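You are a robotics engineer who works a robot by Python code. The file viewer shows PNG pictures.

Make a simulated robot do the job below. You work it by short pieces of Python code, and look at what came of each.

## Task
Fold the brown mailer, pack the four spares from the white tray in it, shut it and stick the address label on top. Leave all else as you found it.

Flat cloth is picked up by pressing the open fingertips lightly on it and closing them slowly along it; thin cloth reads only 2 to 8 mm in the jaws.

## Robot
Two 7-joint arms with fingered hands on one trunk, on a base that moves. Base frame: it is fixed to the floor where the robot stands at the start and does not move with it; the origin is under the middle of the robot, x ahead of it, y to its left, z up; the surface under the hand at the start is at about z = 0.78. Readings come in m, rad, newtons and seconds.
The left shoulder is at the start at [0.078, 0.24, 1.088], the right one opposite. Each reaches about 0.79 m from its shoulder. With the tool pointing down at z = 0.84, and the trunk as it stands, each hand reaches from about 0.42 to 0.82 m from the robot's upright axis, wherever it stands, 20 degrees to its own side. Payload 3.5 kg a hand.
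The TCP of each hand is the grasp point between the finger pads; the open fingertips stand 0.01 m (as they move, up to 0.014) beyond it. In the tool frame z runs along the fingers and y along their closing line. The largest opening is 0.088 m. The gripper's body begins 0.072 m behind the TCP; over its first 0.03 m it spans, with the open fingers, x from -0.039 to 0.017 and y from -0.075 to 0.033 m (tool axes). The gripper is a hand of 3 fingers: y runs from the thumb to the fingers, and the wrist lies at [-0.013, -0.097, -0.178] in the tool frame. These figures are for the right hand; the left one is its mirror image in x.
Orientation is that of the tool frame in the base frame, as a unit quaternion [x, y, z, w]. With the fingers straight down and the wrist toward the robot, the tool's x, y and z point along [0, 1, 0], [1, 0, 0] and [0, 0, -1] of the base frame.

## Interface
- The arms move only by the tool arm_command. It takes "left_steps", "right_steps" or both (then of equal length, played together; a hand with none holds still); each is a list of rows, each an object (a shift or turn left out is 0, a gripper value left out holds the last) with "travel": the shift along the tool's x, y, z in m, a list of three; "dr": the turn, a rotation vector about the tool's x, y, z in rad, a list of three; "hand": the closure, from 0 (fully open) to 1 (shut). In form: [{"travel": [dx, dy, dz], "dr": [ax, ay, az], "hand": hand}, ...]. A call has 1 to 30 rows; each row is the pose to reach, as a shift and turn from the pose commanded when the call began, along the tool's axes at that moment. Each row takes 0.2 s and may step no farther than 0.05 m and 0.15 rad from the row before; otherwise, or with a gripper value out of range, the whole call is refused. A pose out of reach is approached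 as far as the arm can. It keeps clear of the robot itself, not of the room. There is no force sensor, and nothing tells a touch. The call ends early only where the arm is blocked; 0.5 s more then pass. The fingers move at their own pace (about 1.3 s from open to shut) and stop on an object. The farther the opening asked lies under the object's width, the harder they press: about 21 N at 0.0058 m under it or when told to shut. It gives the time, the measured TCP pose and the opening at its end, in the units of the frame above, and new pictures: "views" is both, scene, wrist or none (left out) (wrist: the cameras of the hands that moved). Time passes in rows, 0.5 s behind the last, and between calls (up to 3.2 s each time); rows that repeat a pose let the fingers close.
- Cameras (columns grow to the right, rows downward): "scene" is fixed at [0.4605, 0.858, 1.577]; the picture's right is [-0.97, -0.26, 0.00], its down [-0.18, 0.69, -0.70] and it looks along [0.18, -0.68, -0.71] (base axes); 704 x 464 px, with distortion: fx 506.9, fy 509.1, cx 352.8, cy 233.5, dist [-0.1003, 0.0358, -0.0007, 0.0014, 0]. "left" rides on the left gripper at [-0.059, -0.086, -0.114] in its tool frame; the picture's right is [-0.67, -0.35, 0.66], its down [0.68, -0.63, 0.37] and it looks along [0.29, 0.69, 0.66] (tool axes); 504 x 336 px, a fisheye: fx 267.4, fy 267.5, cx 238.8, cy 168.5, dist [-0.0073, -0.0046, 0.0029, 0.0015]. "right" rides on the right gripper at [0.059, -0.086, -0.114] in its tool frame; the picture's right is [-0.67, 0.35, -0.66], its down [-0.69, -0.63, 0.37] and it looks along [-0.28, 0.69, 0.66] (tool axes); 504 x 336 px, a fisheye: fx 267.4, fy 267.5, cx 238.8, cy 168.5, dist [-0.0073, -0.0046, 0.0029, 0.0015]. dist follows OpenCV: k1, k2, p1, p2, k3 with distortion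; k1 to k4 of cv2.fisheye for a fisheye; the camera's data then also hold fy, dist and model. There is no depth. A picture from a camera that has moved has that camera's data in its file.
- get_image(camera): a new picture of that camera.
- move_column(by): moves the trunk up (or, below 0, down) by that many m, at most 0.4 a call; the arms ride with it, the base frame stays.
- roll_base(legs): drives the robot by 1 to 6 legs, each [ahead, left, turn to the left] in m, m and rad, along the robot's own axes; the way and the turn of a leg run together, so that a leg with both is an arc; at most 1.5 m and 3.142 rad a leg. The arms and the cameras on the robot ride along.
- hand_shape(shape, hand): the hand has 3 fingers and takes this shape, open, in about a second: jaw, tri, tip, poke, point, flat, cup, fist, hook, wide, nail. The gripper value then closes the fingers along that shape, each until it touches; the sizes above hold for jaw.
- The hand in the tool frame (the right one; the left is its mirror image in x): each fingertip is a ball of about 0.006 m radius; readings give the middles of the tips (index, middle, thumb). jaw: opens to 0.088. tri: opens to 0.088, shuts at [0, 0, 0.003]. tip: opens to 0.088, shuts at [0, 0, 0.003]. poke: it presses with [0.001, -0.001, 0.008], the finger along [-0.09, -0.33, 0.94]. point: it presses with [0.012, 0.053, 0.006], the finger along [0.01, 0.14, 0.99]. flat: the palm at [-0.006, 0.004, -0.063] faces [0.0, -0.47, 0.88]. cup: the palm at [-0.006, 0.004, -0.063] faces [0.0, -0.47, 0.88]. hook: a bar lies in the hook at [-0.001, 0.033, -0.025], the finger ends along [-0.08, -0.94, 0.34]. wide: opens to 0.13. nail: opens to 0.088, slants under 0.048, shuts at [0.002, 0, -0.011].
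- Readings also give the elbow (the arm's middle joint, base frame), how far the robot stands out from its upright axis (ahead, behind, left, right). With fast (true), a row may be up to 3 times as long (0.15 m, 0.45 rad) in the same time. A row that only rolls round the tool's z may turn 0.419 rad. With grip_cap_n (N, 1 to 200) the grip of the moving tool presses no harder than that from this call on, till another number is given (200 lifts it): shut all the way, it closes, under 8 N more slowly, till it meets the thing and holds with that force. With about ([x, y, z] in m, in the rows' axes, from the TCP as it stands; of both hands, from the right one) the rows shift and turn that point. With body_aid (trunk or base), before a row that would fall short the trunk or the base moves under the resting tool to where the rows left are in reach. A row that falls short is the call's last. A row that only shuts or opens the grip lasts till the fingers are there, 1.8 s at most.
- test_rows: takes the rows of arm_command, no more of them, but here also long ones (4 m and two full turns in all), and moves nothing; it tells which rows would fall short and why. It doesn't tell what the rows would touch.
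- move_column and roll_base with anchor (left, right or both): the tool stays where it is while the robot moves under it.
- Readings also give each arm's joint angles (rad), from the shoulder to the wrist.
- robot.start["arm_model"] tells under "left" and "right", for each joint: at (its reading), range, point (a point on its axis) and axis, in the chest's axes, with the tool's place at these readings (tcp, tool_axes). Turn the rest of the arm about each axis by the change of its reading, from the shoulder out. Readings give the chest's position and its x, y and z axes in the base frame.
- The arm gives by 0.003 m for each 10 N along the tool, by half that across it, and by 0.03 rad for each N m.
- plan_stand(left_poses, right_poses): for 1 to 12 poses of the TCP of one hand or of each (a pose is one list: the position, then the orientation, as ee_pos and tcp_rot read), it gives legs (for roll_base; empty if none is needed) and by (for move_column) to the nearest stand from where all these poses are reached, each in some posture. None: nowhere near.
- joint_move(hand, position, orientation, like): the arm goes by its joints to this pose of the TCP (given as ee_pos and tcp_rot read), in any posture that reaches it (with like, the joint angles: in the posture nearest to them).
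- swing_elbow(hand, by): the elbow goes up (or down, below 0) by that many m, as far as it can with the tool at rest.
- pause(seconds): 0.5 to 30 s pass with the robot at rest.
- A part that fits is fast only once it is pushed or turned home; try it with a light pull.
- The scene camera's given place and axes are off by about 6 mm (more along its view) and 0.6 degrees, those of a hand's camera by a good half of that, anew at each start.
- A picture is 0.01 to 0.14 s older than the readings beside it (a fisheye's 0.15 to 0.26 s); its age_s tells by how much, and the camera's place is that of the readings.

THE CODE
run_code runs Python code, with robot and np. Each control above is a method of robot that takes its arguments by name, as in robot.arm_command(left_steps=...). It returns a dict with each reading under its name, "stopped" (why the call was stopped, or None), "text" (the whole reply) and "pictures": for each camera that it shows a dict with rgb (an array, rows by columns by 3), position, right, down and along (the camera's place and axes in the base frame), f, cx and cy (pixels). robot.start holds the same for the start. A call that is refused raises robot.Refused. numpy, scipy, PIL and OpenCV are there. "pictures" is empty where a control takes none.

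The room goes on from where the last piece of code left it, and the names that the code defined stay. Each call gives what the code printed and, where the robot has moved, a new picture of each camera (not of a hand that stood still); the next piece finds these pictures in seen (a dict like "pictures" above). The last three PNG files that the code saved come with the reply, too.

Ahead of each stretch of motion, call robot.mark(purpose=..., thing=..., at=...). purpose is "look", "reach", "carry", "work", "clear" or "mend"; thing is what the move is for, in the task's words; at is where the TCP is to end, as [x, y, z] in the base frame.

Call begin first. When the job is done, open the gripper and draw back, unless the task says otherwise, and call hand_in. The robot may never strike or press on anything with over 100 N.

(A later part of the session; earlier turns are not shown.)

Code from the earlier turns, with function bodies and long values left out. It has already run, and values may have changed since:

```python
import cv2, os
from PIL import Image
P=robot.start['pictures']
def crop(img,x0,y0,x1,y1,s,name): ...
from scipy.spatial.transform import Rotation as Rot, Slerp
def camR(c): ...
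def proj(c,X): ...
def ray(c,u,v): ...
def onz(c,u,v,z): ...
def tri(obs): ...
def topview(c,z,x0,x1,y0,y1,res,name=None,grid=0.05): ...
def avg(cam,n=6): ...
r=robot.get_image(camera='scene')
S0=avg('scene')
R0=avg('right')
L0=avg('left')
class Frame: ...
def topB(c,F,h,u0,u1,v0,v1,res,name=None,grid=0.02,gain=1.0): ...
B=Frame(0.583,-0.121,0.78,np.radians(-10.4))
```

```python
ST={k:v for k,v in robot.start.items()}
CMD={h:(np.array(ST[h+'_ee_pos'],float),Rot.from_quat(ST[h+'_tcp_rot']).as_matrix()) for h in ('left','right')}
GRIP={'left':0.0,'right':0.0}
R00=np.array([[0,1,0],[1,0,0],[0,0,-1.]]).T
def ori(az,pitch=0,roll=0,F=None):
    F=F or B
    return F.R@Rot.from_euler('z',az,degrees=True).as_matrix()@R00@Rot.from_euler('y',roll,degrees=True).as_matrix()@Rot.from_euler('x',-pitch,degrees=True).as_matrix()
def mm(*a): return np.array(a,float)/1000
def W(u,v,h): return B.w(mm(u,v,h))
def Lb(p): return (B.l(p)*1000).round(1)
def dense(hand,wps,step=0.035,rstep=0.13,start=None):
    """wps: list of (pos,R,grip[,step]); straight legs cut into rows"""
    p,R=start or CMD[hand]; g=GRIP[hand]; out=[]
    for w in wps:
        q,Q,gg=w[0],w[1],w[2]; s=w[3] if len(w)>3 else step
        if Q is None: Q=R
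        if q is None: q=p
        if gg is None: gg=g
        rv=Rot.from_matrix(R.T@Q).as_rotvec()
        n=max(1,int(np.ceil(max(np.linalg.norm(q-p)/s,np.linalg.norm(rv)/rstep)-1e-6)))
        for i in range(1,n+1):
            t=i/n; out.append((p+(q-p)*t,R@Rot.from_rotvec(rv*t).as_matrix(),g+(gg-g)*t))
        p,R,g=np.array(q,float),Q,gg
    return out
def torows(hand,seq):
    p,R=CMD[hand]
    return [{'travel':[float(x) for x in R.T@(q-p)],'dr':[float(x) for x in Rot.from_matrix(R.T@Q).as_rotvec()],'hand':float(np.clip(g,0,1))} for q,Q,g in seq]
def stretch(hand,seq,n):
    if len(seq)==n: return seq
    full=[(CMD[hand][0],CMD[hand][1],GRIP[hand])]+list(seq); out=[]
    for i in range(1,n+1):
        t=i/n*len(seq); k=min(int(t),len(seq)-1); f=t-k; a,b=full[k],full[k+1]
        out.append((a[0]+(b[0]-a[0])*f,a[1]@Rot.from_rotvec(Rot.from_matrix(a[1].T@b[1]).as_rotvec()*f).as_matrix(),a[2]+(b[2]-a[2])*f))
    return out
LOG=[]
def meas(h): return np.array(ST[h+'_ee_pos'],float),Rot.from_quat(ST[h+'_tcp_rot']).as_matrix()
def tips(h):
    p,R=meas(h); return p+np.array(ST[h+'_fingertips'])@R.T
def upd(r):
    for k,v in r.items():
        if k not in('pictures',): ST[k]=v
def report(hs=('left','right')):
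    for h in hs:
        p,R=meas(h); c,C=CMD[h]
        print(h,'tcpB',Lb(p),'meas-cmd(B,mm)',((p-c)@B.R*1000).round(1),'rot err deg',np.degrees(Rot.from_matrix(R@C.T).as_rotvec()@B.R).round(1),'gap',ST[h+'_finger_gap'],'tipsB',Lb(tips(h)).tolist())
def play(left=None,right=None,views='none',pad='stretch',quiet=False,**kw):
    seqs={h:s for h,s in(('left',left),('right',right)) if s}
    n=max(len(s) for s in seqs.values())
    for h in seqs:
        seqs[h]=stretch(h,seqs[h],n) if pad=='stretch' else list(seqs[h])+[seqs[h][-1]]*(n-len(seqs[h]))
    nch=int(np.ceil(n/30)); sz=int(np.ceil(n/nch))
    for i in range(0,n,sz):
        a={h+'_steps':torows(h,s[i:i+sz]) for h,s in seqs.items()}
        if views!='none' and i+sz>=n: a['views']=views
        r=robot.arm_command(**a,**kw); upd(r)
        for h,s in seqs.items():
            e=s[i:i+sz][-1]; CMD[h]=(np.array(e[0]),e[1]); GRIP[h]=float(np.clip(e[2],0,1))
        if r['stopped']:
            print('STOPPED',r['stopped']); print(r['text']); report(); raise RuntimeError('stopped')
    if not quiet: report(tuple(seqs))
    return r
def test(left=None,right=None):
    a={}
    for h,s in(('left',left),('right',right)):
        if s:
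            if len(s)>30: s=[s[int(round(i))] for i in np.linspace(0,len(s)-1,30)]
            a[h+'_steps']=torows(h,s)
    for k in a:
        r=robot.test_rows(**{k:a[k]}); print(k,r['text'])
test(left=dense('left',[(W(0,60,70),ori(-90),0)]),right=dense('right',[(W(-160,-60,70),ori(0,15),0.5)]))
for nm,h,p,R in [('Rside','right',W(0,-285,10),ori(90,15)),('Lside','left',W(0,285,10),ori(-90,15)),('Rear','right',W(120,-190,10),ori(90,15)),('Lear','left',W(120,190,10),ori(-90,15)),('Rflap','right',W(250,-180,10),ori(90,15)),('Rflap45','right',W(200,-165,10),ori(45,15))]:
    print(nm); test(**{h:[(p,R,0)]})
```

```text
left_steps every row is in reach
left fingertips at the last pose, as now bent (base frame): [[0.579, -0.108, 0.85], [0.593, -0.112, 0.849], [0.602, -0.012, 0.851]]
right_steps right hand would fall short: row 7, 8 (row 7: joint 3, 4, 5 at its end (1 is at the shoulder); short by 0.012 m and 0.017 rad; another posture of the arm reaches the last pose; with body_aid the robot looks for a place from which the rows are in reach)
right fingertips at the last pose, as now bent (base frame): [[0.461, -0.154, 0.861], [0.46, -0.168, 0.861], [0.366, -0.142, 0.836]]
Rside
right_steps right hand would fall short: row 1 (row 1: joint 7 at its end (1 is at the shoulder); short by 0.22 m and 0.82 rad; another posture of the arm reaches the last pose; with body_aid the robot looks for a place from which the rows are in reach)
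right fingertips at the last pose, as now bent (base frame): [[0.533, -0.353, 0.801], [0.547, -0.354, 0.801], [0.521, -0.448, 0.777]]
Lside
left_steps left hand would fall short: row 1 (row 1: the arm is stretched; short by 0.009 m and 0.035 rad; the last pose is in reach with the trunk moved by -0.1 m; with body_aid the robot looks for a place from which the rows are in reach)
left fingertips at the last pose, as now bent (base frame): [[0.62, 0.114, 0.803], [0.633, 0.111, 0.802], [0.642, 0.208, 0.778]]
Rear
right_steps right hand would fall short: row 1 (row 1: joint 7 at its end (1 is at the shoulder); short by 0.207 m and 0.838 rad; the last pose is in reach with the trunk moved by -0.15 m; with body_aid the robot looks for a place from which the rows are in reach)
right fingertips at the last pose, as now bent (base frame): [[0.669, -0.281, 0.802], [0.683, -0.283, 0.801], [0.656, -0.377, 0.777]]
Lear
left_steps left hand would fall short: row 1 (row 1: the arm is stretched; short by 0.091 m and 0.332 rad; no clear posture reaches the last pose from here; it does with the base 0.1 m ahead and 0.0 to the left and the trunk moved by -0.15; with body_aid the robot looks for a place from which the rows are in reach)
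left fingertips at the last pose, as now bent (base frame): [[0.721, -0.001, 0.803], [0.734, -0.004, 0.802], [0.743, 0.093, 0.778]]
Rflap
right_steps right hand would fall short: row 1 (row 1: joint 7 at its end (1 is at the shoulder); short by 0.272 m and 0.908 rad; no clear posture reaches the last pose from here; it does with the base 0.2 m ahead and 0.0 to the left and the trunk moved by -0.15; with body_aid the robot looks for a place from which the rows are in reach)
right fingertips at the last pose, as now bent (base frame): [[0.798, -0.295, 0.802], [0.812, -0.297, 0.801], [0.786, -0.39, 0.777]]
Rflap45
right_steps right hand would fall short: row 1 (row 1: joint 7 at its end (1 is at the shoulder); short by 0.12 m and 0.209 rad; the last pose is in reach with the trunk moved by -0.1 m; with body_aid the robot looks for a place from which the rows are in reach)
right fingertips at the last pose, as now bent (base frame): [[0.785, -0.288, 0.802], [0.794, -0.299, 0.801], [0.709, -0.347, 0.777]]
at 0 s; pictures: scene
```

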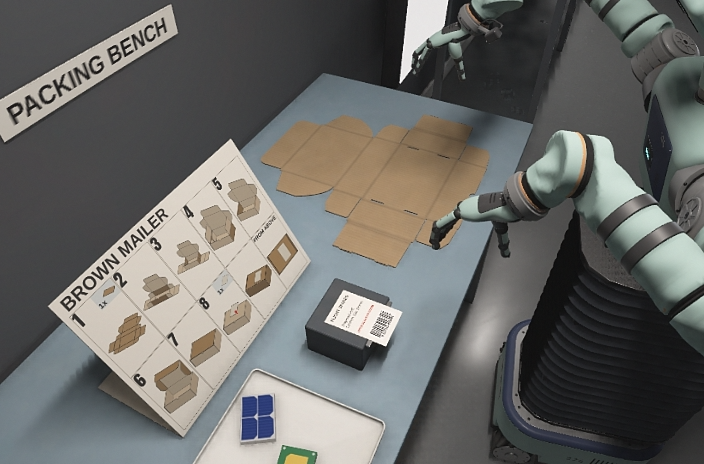

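```python
from scipy.optimize import least_squares
AM=robot.start['arm_model']
def rod(a,t):
    K=np.array([[0,-a[2],a[1]],[a[2],0,-a[0]],[-a[1],a[0],0]]); return np.eye(3)+np.sin(t)*K+(1-np.cos(t))*K@K
class Arm:
    def __init__(s,h):
        m=AM[h]; s.h=h; s.q0=np.array(m['at']); s.rng=np.array(m['range']); s.pt=np.array(m['point']); s.ax=np.array(m['axis']); s.ax/=np.linalg.norm(s.ax,axis=1)[:,None]
        s.tcp=np.array(m['tcp']); s.R=Rot.from_matrix(np.array(m['tool_axes']).T).as_matrix()
    def fk(s,q):
        R=np.eye(3);t=np.zeros(3);P=[];A=[]
        for i in range(7):
            P.append(R@s.pt[i]+t);A.append(R@s.ax[i])
            Ri=rod(s.ax[i],q[i]-s.q0[i]); t=R@(s.pt[i]-Ri@s.pt[i])+t; R=R@Ri
        return R@s.tcp+t,R@s.R,np.array(P),np.array(A)
    def ik(s,p,R,q,ch,it=60,mg=0.03,center=0.0):
        cp,cR=ch; p=cR.T@(p-cp); R=cR.T@R; q=np.array(q,float); mid=s.rng.mean(1); hw=(s.rng[:,1]-s.rng[:,0])/2
        for k in range(it):
            x,X,P,A=s.fk(q); M=R@X.T
            e=np.r_[p-x,0.25*Rot.from_matrix(M).as_rotvec()]
            if np.linalg.norm(e)<2e-4 and (center==0 or k>it*0.6): break
            J=np.vstack([np.cross(A,x-P).T,0.25*A.T])
            Ji=J.T@np.linalg.inv(J@J.T+1e-4*np.eye(6)); dq=Ji@e
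            if center and k<it*0.6: dq+=(np.eye(7)-Ji@J)@(-center*((q-mid)/hw)**5)
            dq*=min(1,0.4/max(np.abs(dq).max(),1e-9)); q=np.clip(q+dq,s.rng[:,0]+mg,s.rng[:,1]-mg)
        x,X,P,A=s.fk(q); e=np.r_[p-x,0.25*Rot.from_matrix(R@X.T).as_rotvec()]
        return q,np.linalg.norm(e),P@cR.T+cp
ARM={h:Arm(h) for h in('left','right')}
def chest(): return np.array(ST['chest position']),np.array(ST['chest axes']).T
CH0=chest()
def chest_at(x,y,yaw,dz):
    Rz=Rot.from_euler('z',yaw).as_matrix(); return Rz@CH0[0]+np.array([x,y,dz]),Rz@CH0[1]
for h in ARM:
    x,X,P,A=ARM[h].fk(ST[h+'_joint angles']); print(h,CH0[1]@x+CH0[0],ST[h+'_ee_pos']); print(((P-x)@X).round(3)); print((A@X).round(2))
rs=np.random.RandomState(0)
def sols(h,p,R,ch,n=24):
    a=ARM[h]; out={}
    for i in range(n):
        q=np.array([rs.uniform(-0.3,2),rs.uniform(0.3,1.7),rs.uniform(-1.5,1.5),rs.uniform(0.8,2),rs.uniform(-2.5,2.5),rs.uniform(-2.5,2.5),rs.uniform(-2.5,2.5)])
        q,e,P=a.ik(p,R,q,ch,center=0.3)
        if e<1e-3:
            marg=np.minimum(q-a.rng[:,0],a.rng[:,1]-q).min(); key=(np.sign(q[4]),np.sign(q[5]),np.sign(q[6]))
            if key not in out or marg>out[key][1]: out[key]=(q,marg,P[3])
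    return out
ch=chest_at(0.03,-0.02,B.yaw,-0.12)
for nm,h,p,R in [('Rfront','right',W(-160,-60,10),ori(0,15)),('Rside','right',W(0,-285,10),ori(90,15)),('Rear','right',W(120,-190,10),ori(90,15)),('Rhold','right',W(0,-60,10),ori(90,0)),('Lhold','left',W(0,60,10),ori(-90,0)),('Lside','left',W(0,285,10),ori(-90,15))]:
    print(nm)
    for k,(q,m,el) in sols(h,p,R,ch).items(): print('  ',q.round(2),round(m,2),el.round(2))
```

```text
left [0.4254 0.3222 1.0393] [0.429, 0.3205, 1.0358]
[[-0.148 -0.355 -0.05 ]
 [-0.081 -0.348 -0.05 ]
 [ 0.007 -0.342 -0.068]
 [ 0.209 -0.299 -0.122]
 [ 0.159 -0.222 -0.148]
 [ 0.013 -0.097 -0.178]
 [ 0.013 -0.064 -0.134]]
[[-0.96 -0.06  0.29]
 [-0.1   0.99 -0.12]
 [-0.98 -0.07  0.21]
 [ 0.16  0.4   0.9 ]
 [ 0.75 -0.64  0.15]
 [-0.19 -0.98  0.11]
 [ 0.   -0.6  -0.8 ]]
right [ 0.5429 -0.1383  1.0599] [0.5476, -0.1398, 1.056]
[[-0.034 -0.472 -0.03 ]
 [-0.092 -0.45  -0.055]
 [-0.15  -0.392 -0.094]
 [-0.263 -0.237 -0.187]
 [-0.19  -0.176 -0.192]
 [-0.013 -0.097 -0.178]
 [-0.013 -0.064 -0.134]]
[[-0.95  0.06 -0.29]
 [-0.25  0.35  0.9 ]
 [-0.64  0.64 -0.43]
 [ 0.24 -0.37 -0.9 ]
 [ 0.91  0.41  0.08]
 [ 0.58 -0.21  0.79]
 [ 0.    0.6   0.8 ]]
Rfront
   [ 0.39 -0.24 -0.57  2.46  0.21 -2.34  1.07] 0.05 [ 0.14 -0.19  0.69]
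   [ 0.39 -0.23 -0.57  2.46  1.62  2.35  2.47] 0.05 [ 0.14 -0.19  0.69]
   [ 2.72  0.3  -2.37  2.48  1.1  -1.22 -2.97] 0.03 [ 0.28 -0.2   1.22]
Rside
   [ 1.44  1.26 -1.37  1.18 -0.93  1.51  1.11] 1.15 [ 0.24 -0.53  0.99]
   [ 0.98  0.88 -0.19  1.16  2.53 -2.11 -0.54] 0.34 [ 0.25 -0.49  0.86]
   [ 1.92  1.18 -2.24  1.18 -2.65 -1.42 -1.54] 0.22 [ 0.26 -0.49  1.06]
   [ 1.99  0.32  2.4   1.17  0.7   2.5  -0.35] 0.17 [ 0.38 -0.31  1.04]
Rear
Rhold
   [ 1.24  0.59 -0.57  1.38  2.05 -1.8  -0.18] 0.81 [ 0.33 -0.4   0.87]
   [ 1.72  0.87 -1.48  1.4  -1.23  1.11  1.94] 1.06 [ 0.33 -0.43  1.01]
   [ 2.15 -0.37  2.23  1.39  1.24  2.17  0.26] 0.03 [ 0.34 -0.11  1.02]
   [ 2.28  0.63 -2.5   1.38 -2.57 -0.87 -1.48] 0.06 [ 0.34 -0.34  1.13]
Lhold
   [ 1.23  0.56 -0.53  1.38  2.03 -1.85 -0.16] 0.83 [0.44 0.23 0.87]
   [ 1.46  0.79 -1.02  1.39 -1.7   1.4   1.97] 1.03 [0.46 0.26 0.94]
   [ 2.28  0.62 -2.5   1.38 -2.57 -0.87 -1.48] 0.06 [0.43 0.17 1.13]
   [1.15 0.   0.22 1.37 2.57 2.79 0.87] 0.07 [0.4  0.1  0.81]
Lside
   [ 1.42  1.25 -1.33  1.18 -0.96  1.51  1.12] 1.15 [0.4  0.38 0.99]
   [ 0.98  0.88 -0.18  1.16  2.52 -2.11 -0.53] 0.34 [0.4  0.35 0.86]
   [ 1.98  0.31  2.38  1.17 -0.45 -2.51 -1.51] 0.18 [0.46 0.13 1.03]
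   [ 1.99  0.31  2.4   1.17  0.7   2.5  -0.35] 0.17 [0.46 0.13 1.04]
at 0 s; pictures: none, as the robot has not moved
```

```python
def pl(p,R): return [float(x) for x in np.r_[p,Rot.from_matrix(R).as_quat()]]
Rp=[pl(W(-160,-60,10),ori(0,15)),pl(W(0,-285,10),ori(90,15)),pl(W(120,-190,10),ori(90,15)),pl(W(0,-60,10),ori(90,0))]
Lp=[pl(W(0,285,10),ori(-90,15)),pl(W(0,60,10),ori(-90,0)),pl(W(120,190,10),ori(-90,15))]
print(robot.plan_stand(left_poses=Lp,right_poses=Rp)['text'])
print(robot.plan_stand(left_poses=Lp,right_poses=Rp[1:])['text'])
qA=np.array([1.0,0.9,-0.3,1.5,2.2,-1.8,0.0]); qB=np.array([1.5,1.0,-1.3,1.4,-1.2,1.3,1.6])
poses=[('front',W(-140,-60,20),ori(0,15)),('front25',W(-140,-60,20),ori(25,15)),('side',W(0,-270,20),ori(90,15)),('ear',W(120,-180,20),ori(90,15)),('ear70',W(120,-180,20),ori(70,15)),('flap45',W(215,-150,20),ori(45,15))]
for dx in(-0.03,0,0.04,0.08,0.12):
  for dz in(0,-0.08,-0.16):
    ch=chest_at(dx*np.cos(B.yaw),-0.012+dx*np.sin(B.yaw),B.yaw,dz); o=[]
    for nm,p,R in poses:
        q,e,P=ARM['right'].ik(p,R,qA,ch,center=0.3,it=100); a=ARM['right']
        o.append('%s %s'%(nm,'X%.0f'%(e*1000) if e>1e-3 else 'm%.2f'%np.minimum(q-a.rng[:,0],a.rng[:,1]-q).min()))
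    print(dx,dz,o)
crop(S0['rgb'],400,120,620,300,6,'a.png'); crop(S0['rgb'],400,0,560,100,7,'b.png'); crop(S0['rgb'],180,260,420,464,5,'c.png')
```

```text
legs: None
by: None
legs: [[0.225, 0.0, 0.0]]
by: -0.1
-0.03 0 ['front m0.41', 'front25 m0.37', 'side X1', 'ear X96', 'ear70 X45', 'flap45 X118']
-0.03 -0.08 ['front m0.30', 'front25 m0.25', 'side m0.59', 'ear X88', 'ear70 X33', 'flap45 X85']
-0.03 -0.16 ['front m0.22', 'front25 m0.20', 'side m0.43', 'ear X88', 'ear70 X30', 'flap45 X68']
0 0 ['front m0.32', 'front25 m0.27', 'side m0.70', 'ear X69', 'ear70 X20', 'flap45 X76']
0 -0.08 ['front m0.21', 'front25 m0.15', 'side m0.48', 'ear X59', 'ear70 X4', 'flap45 X47']
0 -0.16 ['front m0.12', 'front25 m0.09', 'side m0.31', 'ear X58', 'ear70 m0.26', 'flap45 X35']
0.04 0 ['front m0.22', 'front25 m0.16', 'side m0.57', 'ear X32', 'ear70 m0.65', 'flap45 X22']
0.04 -0.08 ['front m0.10', 'front25 X5', 'side m0.41', 'ear X18', 'ear70 m0.83', 'flap45 m0.16']
0.04 -0.16 ['front X10', 'front25 X32', 'side m0.26', 'ear X9', 'ear70 m0.89', 'flap45 m0.41']
0.08 0 ['front m0.13', 'front25 m0.05', 'side m0.52', 'ear m0.51', 'ear70 m0.87', 'flap45 m0.70']
0.08 -0.08 ['front X11', 'front25 X55', 'side m0.38', 'ear m0.74', 'ear70 m0.96', 'flap45 m0.86']
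0.08 -0.16 ['front X49', 'front25 X90', 'side m0.23', 'ear m0.59', 'ear70 m0.84', 'flap45 m0.93']
0.12 0 ['front m0.05', 'front25 X31', 'side m0.51', 'ear m0.79', 'ear70 m0.96', 'flap45 m0.86']
0.12 -0.08 ['front X45', 'front25 X99', 'side m0.36', 'ear m0.62', 'ear70 m0.91', 'flap45 m0.96']
0.12 -0.16 ['front X82', 'front25 X152', 'side m0.22', 'ear m0.48', 'ear70 m0.79', 'flap45 m1.04']
at 0 s; pictures: scene, a.png, b.png, c.png
```

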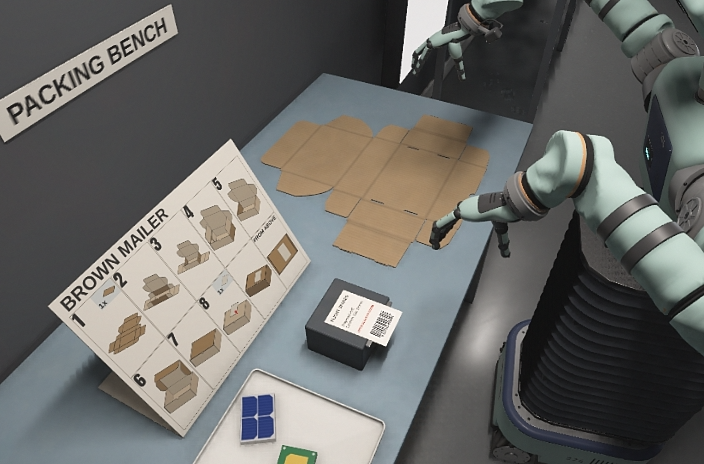

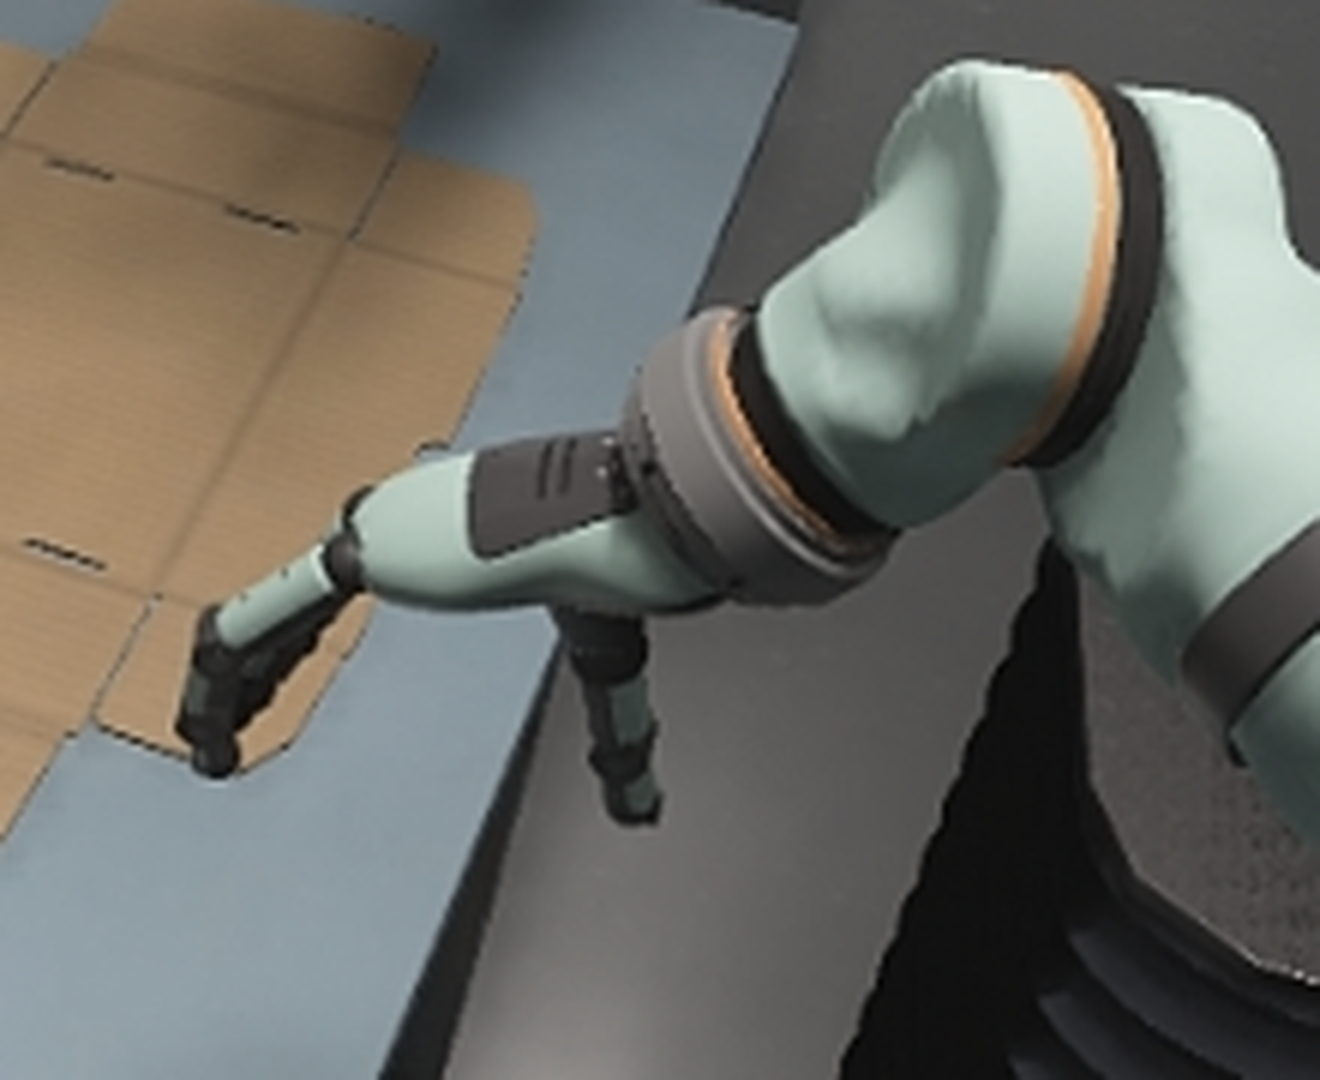

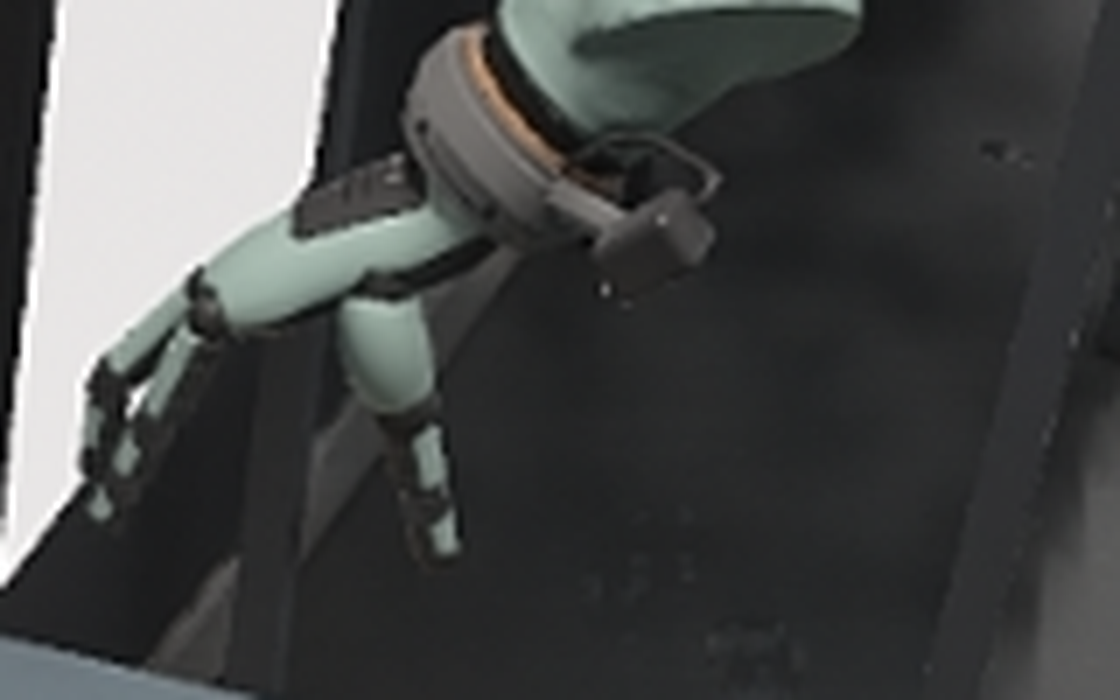

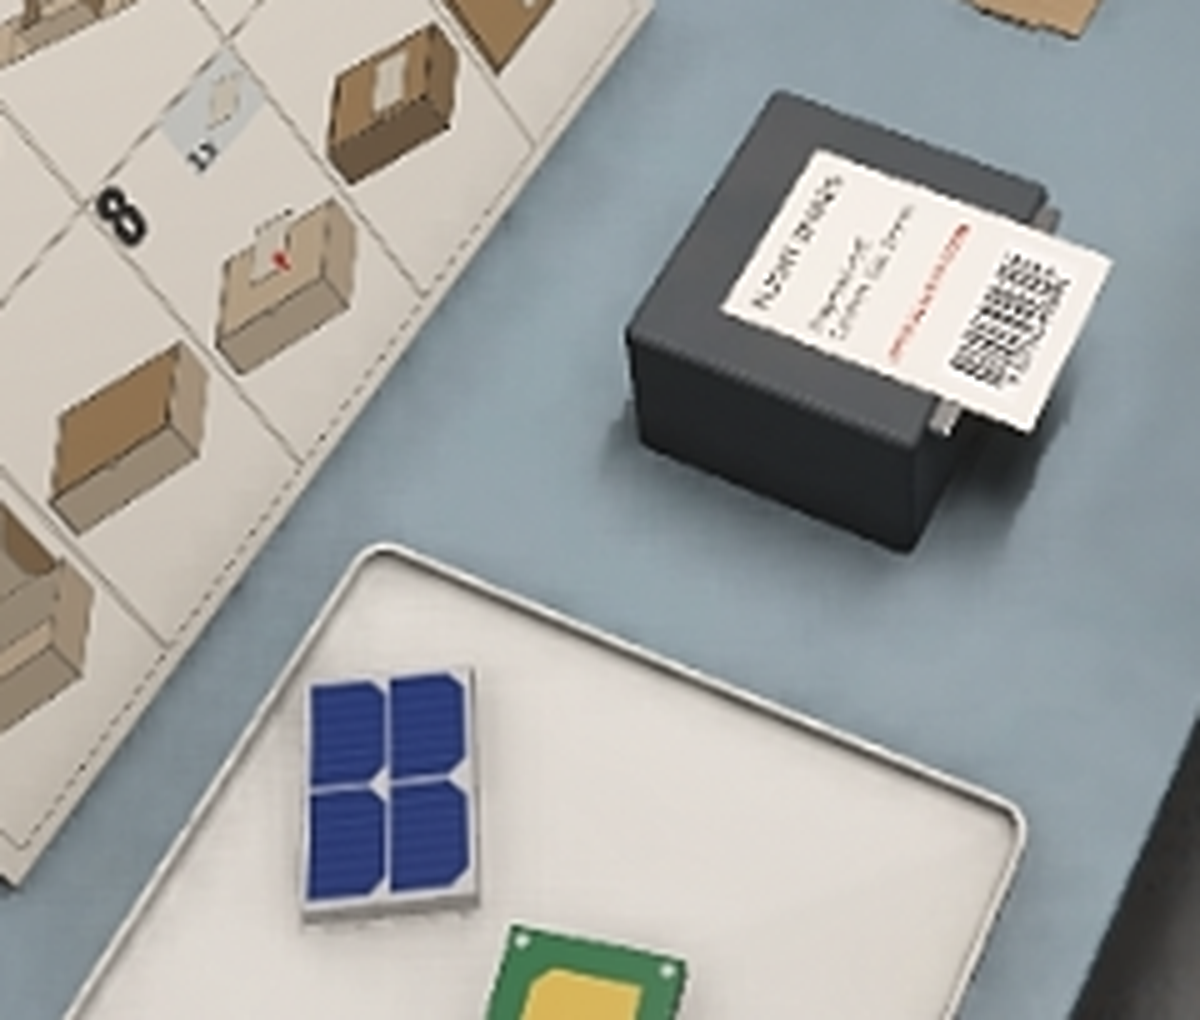

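```python
def nullscan(h,p,R,ch,q,n=14):
    a=ARM[h]; q,e,P=a.ik(p,R,q,ch,it=100); out=[(q,P[3])]
    if e>1e-3: print('no',e); return
    for sg in(1,-1):
        qq=q.copy(); prev=None
        for i in range(n):
            x,X,Pp,A=a.fk(qq); J=np.vstack([np.cross(A,x-Pp).T,0.25*A.T]); nv=np.linalg.svd(J)[2][-1]
            nv=nv*sg*np.sign(nv[2]) if prev is None else nv*np.sign(nv@prev)
            prev=nv; q2,e,P=a.ik(p,R,qq+0.3*nv,ch)
            if e>1e-3 or np.linalg.norm(q2-qq)<0.05: break
            qq=q2; (out.append if sg>0 else lambda z:out.insert(0,z))((qq.copy(),P[3]))
    for q,el in out: print('   ',q.round(2),'elbow',el.round(2))
for nm,ch in(('here',CH0),('fwd',chest_at(0.055,-0.022,B.yaw,0))):
    print(nm); nullscan('right',W(-140,-50,15),ori(0,12),ch,np.array([0.3,1.5,0.2,2.3,1.9,-1.5,1.3]))
```

```text
here
    [ 1.73  0.86 -2.03  2.35  0.99 -1.88  2.97] elbow [ 0.37 -0.36  1.12]
    [ 1.62  0.9  -1.92  2.35  0.99 -1.94  2.9 ] elbow [ 0.36 -0.37  1.1 ]
    [ 1.44  0.94 -1.73  2.35  0.98 -2.02  2.79] elbow [ 0.35 -0.4   1.06]
    [ 1.26  0.95 -1.54  2.35  0.96 -2.09  2.67] elbow [ 0.33 -0.41  1.02]
    [ 1.08  0.93 -1.35  2.35  0.92 -2.14  2.54] elbow [ 0.3  -0.42  0.98]
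    [ 0.91  0.88 -1.17  2.35  0.87 -2.17  2.4 ] elbow [ 0.28 -0.42  0.95]
    [ 0.76  0.81 -1.    2.34  0.8  -2.19  2.24] elbow [ 0.25 -0.41  0.91]
    [ 0.62  0.71 -0.86  2.34  0.71 -2.19  2.06] elbow [ 0.22 -0.4   0.88]
    [ 0.51  0.6  -0.73  2.33  0.6  -2.16  1.87] elbow [ 0.19 -0.38  0.85]
    [ 0.41  0.47 -0.63  2.33  0.49 -2.11  1.68] elbow [ 0.17 -0.35  0.82]
    [ 0.32  0.34 -0.54  2.32  0.38 -2.04  1.48] elbow [ 0.14 -0.32  0.8 ]
    [ 0.25  0.2  -0.46  2.32  0.27 -1.96  1.28] elbow [ 0.12 -0.28  0.79]
    [ 0.19  0.05 -0.39  2.31  0.16 -1.87  1.08] elbow [ 0.09 -0.24  0.79]
    [ 0.13 -0.1  -0.33  2.31  0.06 -1.76  0.88] elbow [ 0.08 -0.2   0.79]
    [ 0.08 -0.25 -0.27  2.31 -0.03 -1.65  0.69] elbow [ 0.06 -0.16  0.8 ]
    [ 0.05 -0.37 -0.23  2.3  -0.09 -1.56  0.54] elbow [ 0.05 -0.12  0.81]
fwd
    [ 1.6   0.62 -1.84  2.33  1.12 -2.13  2.97] elbow [ 0.38 -0.38  1.06]
    [ 1.42  0.65 -1.68  2.33  1.09 -2.23  2.84] elbow [ 0.36 -0.41  1.02]
    [ 1.24  0.66 -1.51  2.33  1.03 -2.31  2.7 ] elbow [ 0.34 -0.42  0.98]
    [ 1.06  0.63 -1.36  2.33  0.96 -2.35  2.54] elbow [ 0.31 -0.42  0.93]
    [ 0.9   0.59 -1.22  2.32  0.86 -2.36  2.37] elbow [ 0.28 -0.41  0.9 ]
    [ 0.76  0.52 -1.1   2.32  0.74 -2.34  2.18] elbow [ 0.25 -0.4   0.86]
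    [ 0.63  0.45 -1.    2.32  0.62 -2.29  1.99] elbow [ 0.22 -0.38  0.84]
    [ 0.52  0.36 -0.9   2.31  0.48 -2.22  1.79] elbow [ 0.19 -0.36  0.82]
    [ 0.41  0.27 -0.83  2.31  0.35 -2.14  1.59] elbow [ 0.16 -0.33  0.8 ]
    [ 0.31  0.16 -0.76  2.3   0.23 -2.04  1.39] elbow [ 0.13 -0.3   0.79]
    [ 0.22  0.05 -0.7   2.3   0.11 -1.93  1.2 ] elbow [ 0.11 -0.27  0.79]
    [ 0.12 -0.07 -0.64  2.29 -0.01 -1.82  1.01] elbow [ 0.09 -0.23  0.79]
    [ 0.03 -0.2  -0.6   2.29 -0.11 -1.69  0.82] elbow [ 0.07 -0.19  0.8 ]
    [-0.07 -0.33 -0.57  2.28 -0.2  -1.56  0.62] elbow [ 0.05 -0.15  0.81]
    [-0.1  -0.37 -0.56  2.28 -0.22 -1.52  0.57] elbow [ 0.05 -0.14  0.82]
at 0 s; pictures: none, as the robot has not moved
```

```python
def jmove(h,p,R,like):
    r=robot.joint_move(hand=h,position=[float(x) for x in p],orientation=[float(x) for x in Rot.from_matrix(R).as_quat()],like=[float(x) for x in like])
    upd(r); CMD[h]=(np.array(p),R)
    if r['stopped']: print('STOPPED',r['text']); raise RuntimeError('stopped')
    report((h,)); print(ST[h+'_joint angles'],ST[h+'_elbow']); return r
def shape(h,s):
    r=robot.hand_shape(shape=s,hand=h); upd(r); GRIP[h]=0.0; print(h,s,ST[h+'_fingertips'],ST[h+'_finger_gap'],r['stopped'])
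def mark(p,t,at): robot.mark(purpose=p,thing=t,at=[float(x) for x in at])
mark('reach','front wall of the brown mailer',W(-150,-55,110))
jmove('right',W(-150,-55,110),ori(0,12),[1.0,0.9,-1.25,2.35,0.9,-2.1,2.4])
shape('right','nail')
R1=avg('right',4); L1=avg('left',2); S1=avg('scene',3); ST1=dict(ST)
mark('reach','base panel of the brown mailer',W(0,55,60))
sl=dense('left',[(W(0,55,60),ori(-90),0)]); test(left=sl)
```

```text
right tcpB [-146.8  -54.1  108.5] meas-cmd(B,mm) [ 3.2  0.9 -1.5] rot err deg [-0.2  0.2  0. ] gap 0.088 tipsB [[-99.0, -49.5, 116.6], [-97.4, -63.0, 115.6], [-195.6, -54.1, 98.2]]
[0.803, 0.689, -0.705, 2.513, 1.482, -2.887, 2.56] [0.2734, -0.3856, 0.9024]
right nail [[-0.0004, 0.0478, 0.0018], [-0.0063, -0.003, -0.036], [0.0001, -0.0498, 0.0002]] 0.086 None
left_steps every row is in reach
left fingertips at the last pose, as now bent (base frame): [[0.578, -0.113, 0.84], [0.592, -0.116, 0.839], [0.601, -0.016, 0.841]]
at 5 s; pictures: scene, right
```

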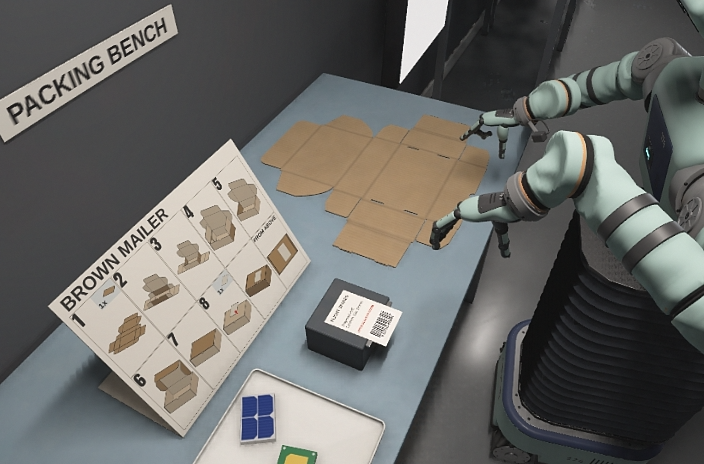

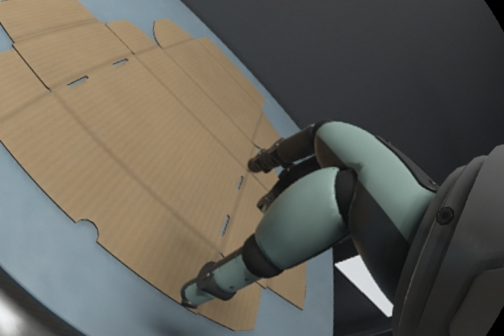

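```python
print(ST['chest position'],ST['chest axes'],ST['trunk travel left (down, up)'],ST['robot x, y, heading'],ST['stands out'])
ch=chest(); x,X,P,A=ARM['right'].fk(ST['right_joint angles']); print(ch[1]@x+ch[0],ST['right_ee_pos'], np.degrees(Rot.from_matrix(ch[1]@X@meas('right')[1].T).as_rotvec()))
nullscan('right',CMD['right'][0],CMD['right'][1],ch,ST['right_joint angles'])
test(right=dense('right',[(W(-150,-55,10),ori(0,12),0.5),(W(-130,-55,10),ori(0,12),0.5),(W(-100,-55,60),ori(0,12),0.5),(W(-20,-55,70),ori(0,12),0.5)]))
r=robot.get_image(camera='right'); print({k:v for k,v in r.items() if k!='pictures'})
```

```text
[0.0342, 0.0001, 1.0951] [[0.9783, -0.0002, -0.2072], [0.0, 1.0, -0.0008], [0.2072, 0.0008, 0.9783]] [-0.175, 0.28] [-0.0007, -0.0009, -0.005] [0.493, 0.23, 0.602, 0.458]
[ 0.4251 -0.1488  0.8904] [0.4288, -0.1477, 0.8885] [ 0.056  -0.2511 -0.1623]
no 0.01118788004216562
right_steps every row is in reach
right fingertips at the last pose, as now bent (base frame): [[0.601, -0.18, 0.857], [0.543, -0.176, 0.884], [0.507, -0.162, 0.838]]
{'stopped': None, 'text': 'taken', 'taken': ''}
at 5 s; pictures: scene
```

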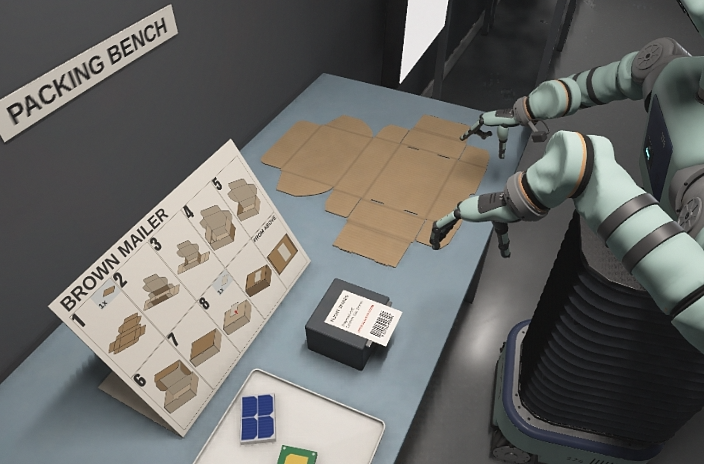

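```python
mark('reach','brown mailer: base panel (left) and front wall (right)',W(-150,-55,35))
r=play(left=dense('left',[(W(0,55,50),ori(-90),0)]),right=dense('right',[(W(-150,-55,35),ori(0,12),0.55)]))
print(ST['right_joint angles'],ST['left_joint angles'],ST['right_fingertips'],ST['left_elbow'],ST['right_elbow'])
R2=avg('right',4); L2=avg('left',4); S2=avg('scene',3); ST2=dict(ST)
crop(R2['rgb'],100,100,400,336,4,'a.png'); crop(L2['rgb'],0,0,504,336,2.5,'b.png'); crop(S2['rgb'],360,80,600,260,5,'c.png')
```

```text
left tcpB [-120.9  229.2  153.2] meas-cmd(B,mm) [-120.9  174.2  103.2] rot err deg [-0.1 -0.1 50.1] gap 0.0879 tipsB [[-86.1, 194.9, 151.6], [-76.7, 203.8, 150.0], [-159.0, 261.3, 151.8]]
right tcpB [-147.2  -54.2   66. ] meas-cmd(B,mm) [ 2.8  0.8 31. ] rot err deg [-0.2  0.2  0. ] gap 0.0611 tipsB [[-112.8, -54.5, 76.1], [-158.3, -61.5, 103.6], [-184.2, -53.1, 62.2]]
[0.761, 0.752, -0.831, 2.48, 1.114, -2.545, 2.353] [-1.127, 2.545, 1.332, 1.874, 1.922, -0.686, 0.354] [[-0.0004, 0.0358, -0.0029], [-0.0075, -0.0032, -0.039], [0.0011, -0.037, -0.0038]] [0.275, 0.4237, 1.1987] [0.2592, -0.404, 0.8999]
at 8 s; pictures: scene, right, left, a.png, b.png, c.png
```

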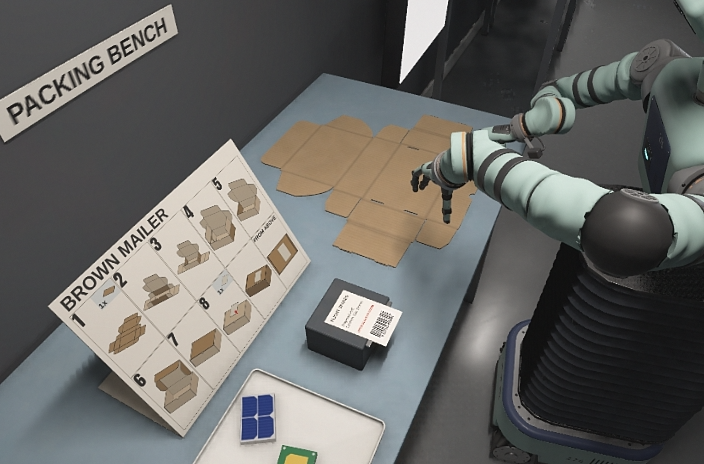

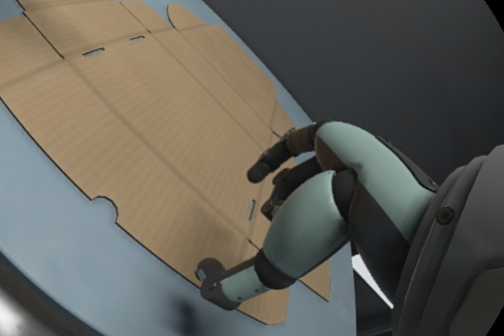

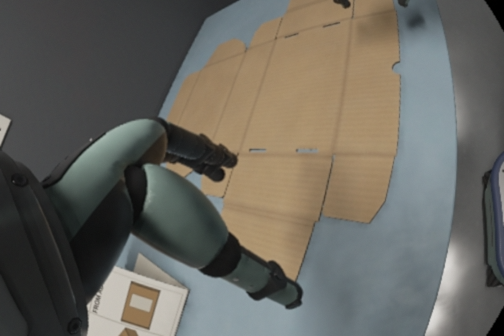

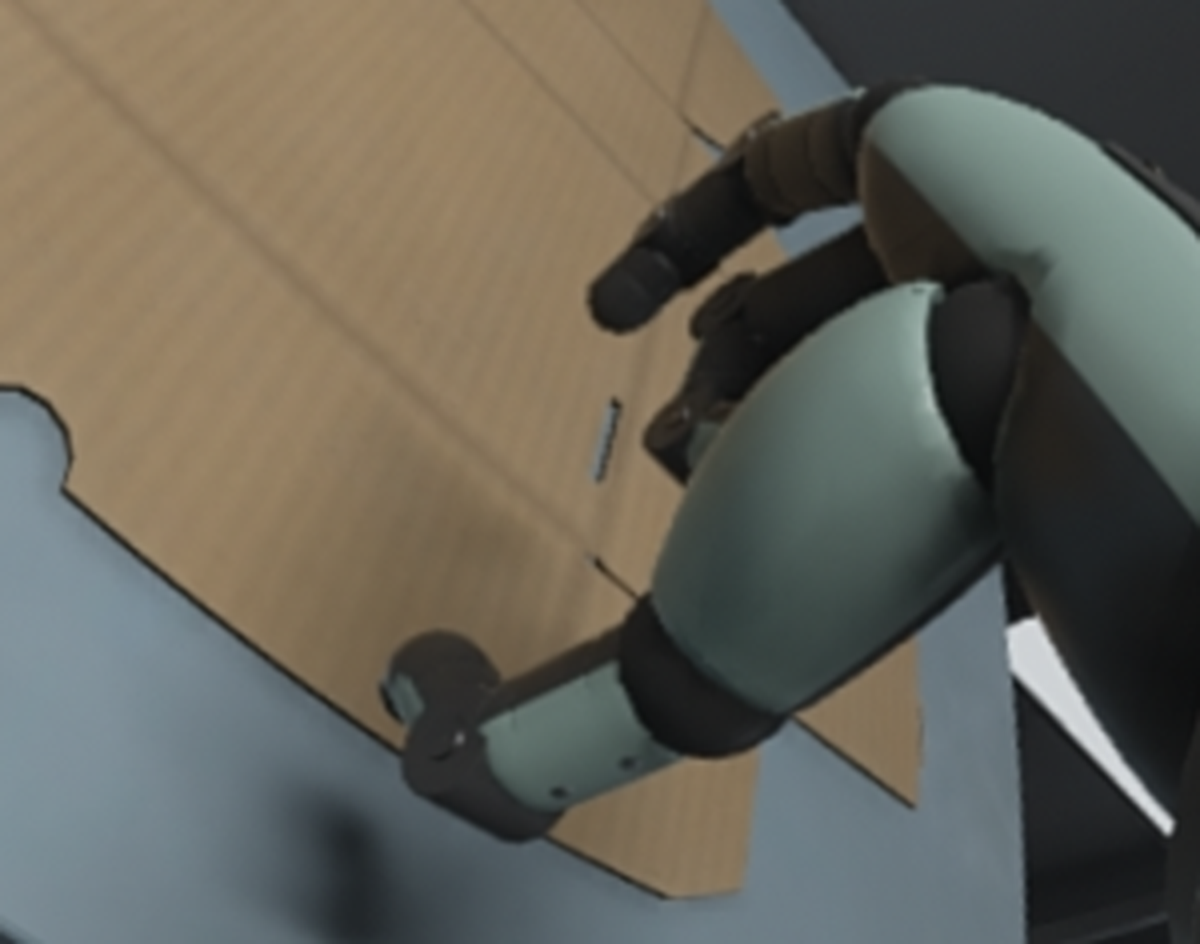

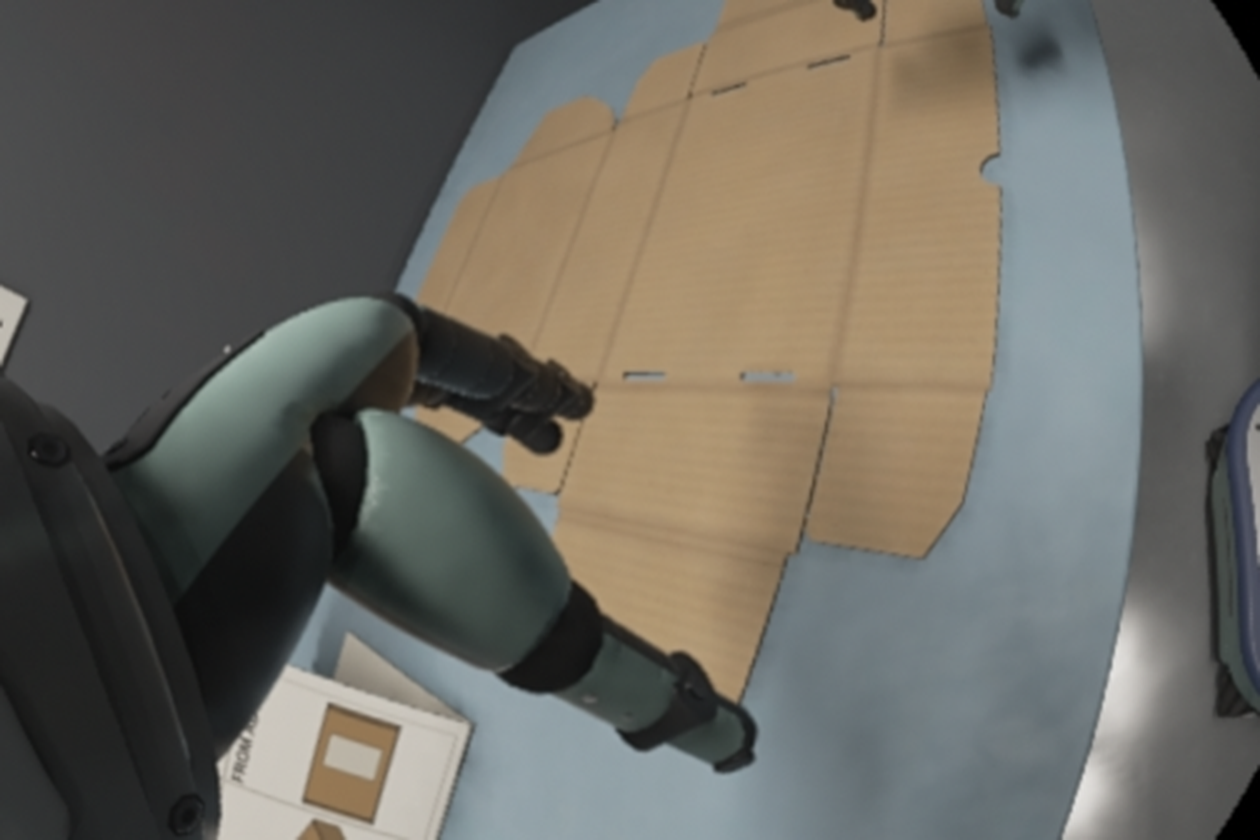

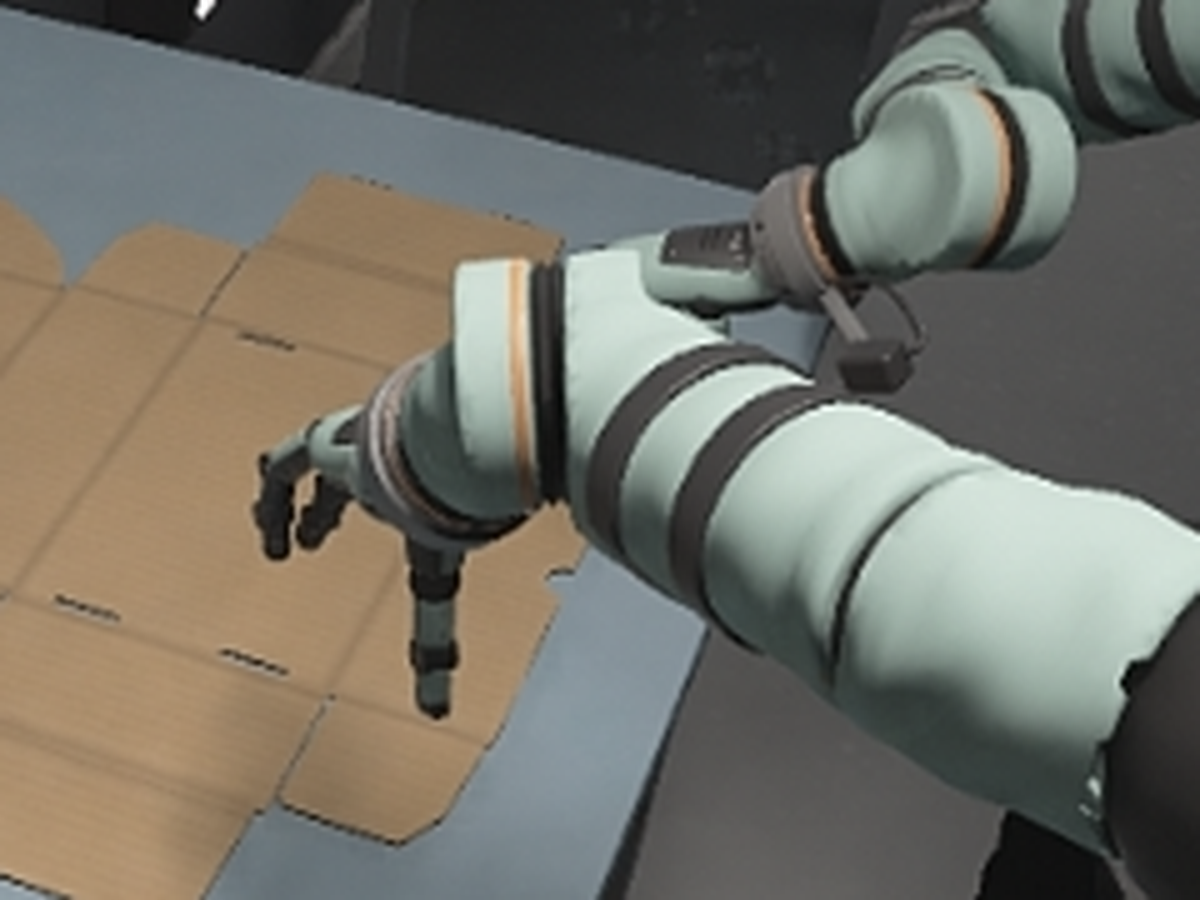

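```python
print(r['text']); print([k for k in r.keys()])
nullscan('left',*meas('left'),chest(),ST['left_joint angles'])
```

```text
clock: 8.4
left_ee_pos: [0.5055, 0.1263, 0.9332]
left_tcp_rot: [0.941, 0.34, 0.001, 0.001]
left_finger_gap: 0.0879
left_shape: jaw
left_fingertips: [[-0.0041, 0.0487, 0.0017], [0.0088, 0.0502, 0.0033], [0.0002, -0.0498, 0.0013]]
left_joint angles: [-1.127, 2.545, 1.332, 1.874, 1.922, -0.686, 0.354]
left_elbow: [0.275, 0.4237, 1.1987]
left hand out of reach, approached as far as the arm can: row 8 (row 8: joint 1, 2 at its end (1 is at the shoulder); short by 0.033 m and 0.122 rad)
right_ee_pos: [0.4284, -0.1477, 0.846]
right_tcp_rot: [0.764, 0.637, 0.064, 0.08]
right_finger_gap: 0.0611
right_shape: nail
right_fingertips: [[-0.0004, 0.0358, -0.0029], [-0.0075, -0.0032, -0.039], [0.0011, -0.037, -0.0038]]
right_joint angles: [0.761, 0.752, -0.831, 2.48, 1.114, -2.545, 2.353]
right_elbow: [0.2592, -0.404, 0.8999]
left joints allow a turn about the tool's z of: [0.0, -0.175]
right joints allow a turn about the tool's z of: [0.175, -5.934]
trunk travel left (down, up): [-0.175, 0.28]
robot x, y, heading: [-0.0007, -0.0009, -0.005]
stands out: [0.559, 0.23, 0.496, 0.474]
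chest position: [0.0367, 0.0002, 1.0914]
chest axes: [[0.9774, 0.0, -0.2116], [0.0, 1.0, -0.0002], [0.2116, 0.0001, 0.9774]]
['stopped', 'text', 'clock', 'left_ee_pos', 'left_tcp_rot', 'left_finger_gap', 'left_shape', 'left_fingertips', 'left_joint angles', 'left_elbow', 'left hand out of reach, approached as far as the arm can', 'right_ee_pos', 'right_tcp_rot', 'right_finger_gap', 'right_shape', 'right_fingertips', 'right_joint angles', 'right_elbow', "left joints allow a turn about the tool's z of", "right joints allow a turn about the tool's z of", 'trunk travel left (down, up)', 'robot x, y, heading', 'stands out', 'chest position', 'chest axes', 'pictures']
no 0.008587953443682348
at 8 s; pictures: none, as the robot has not moved
```

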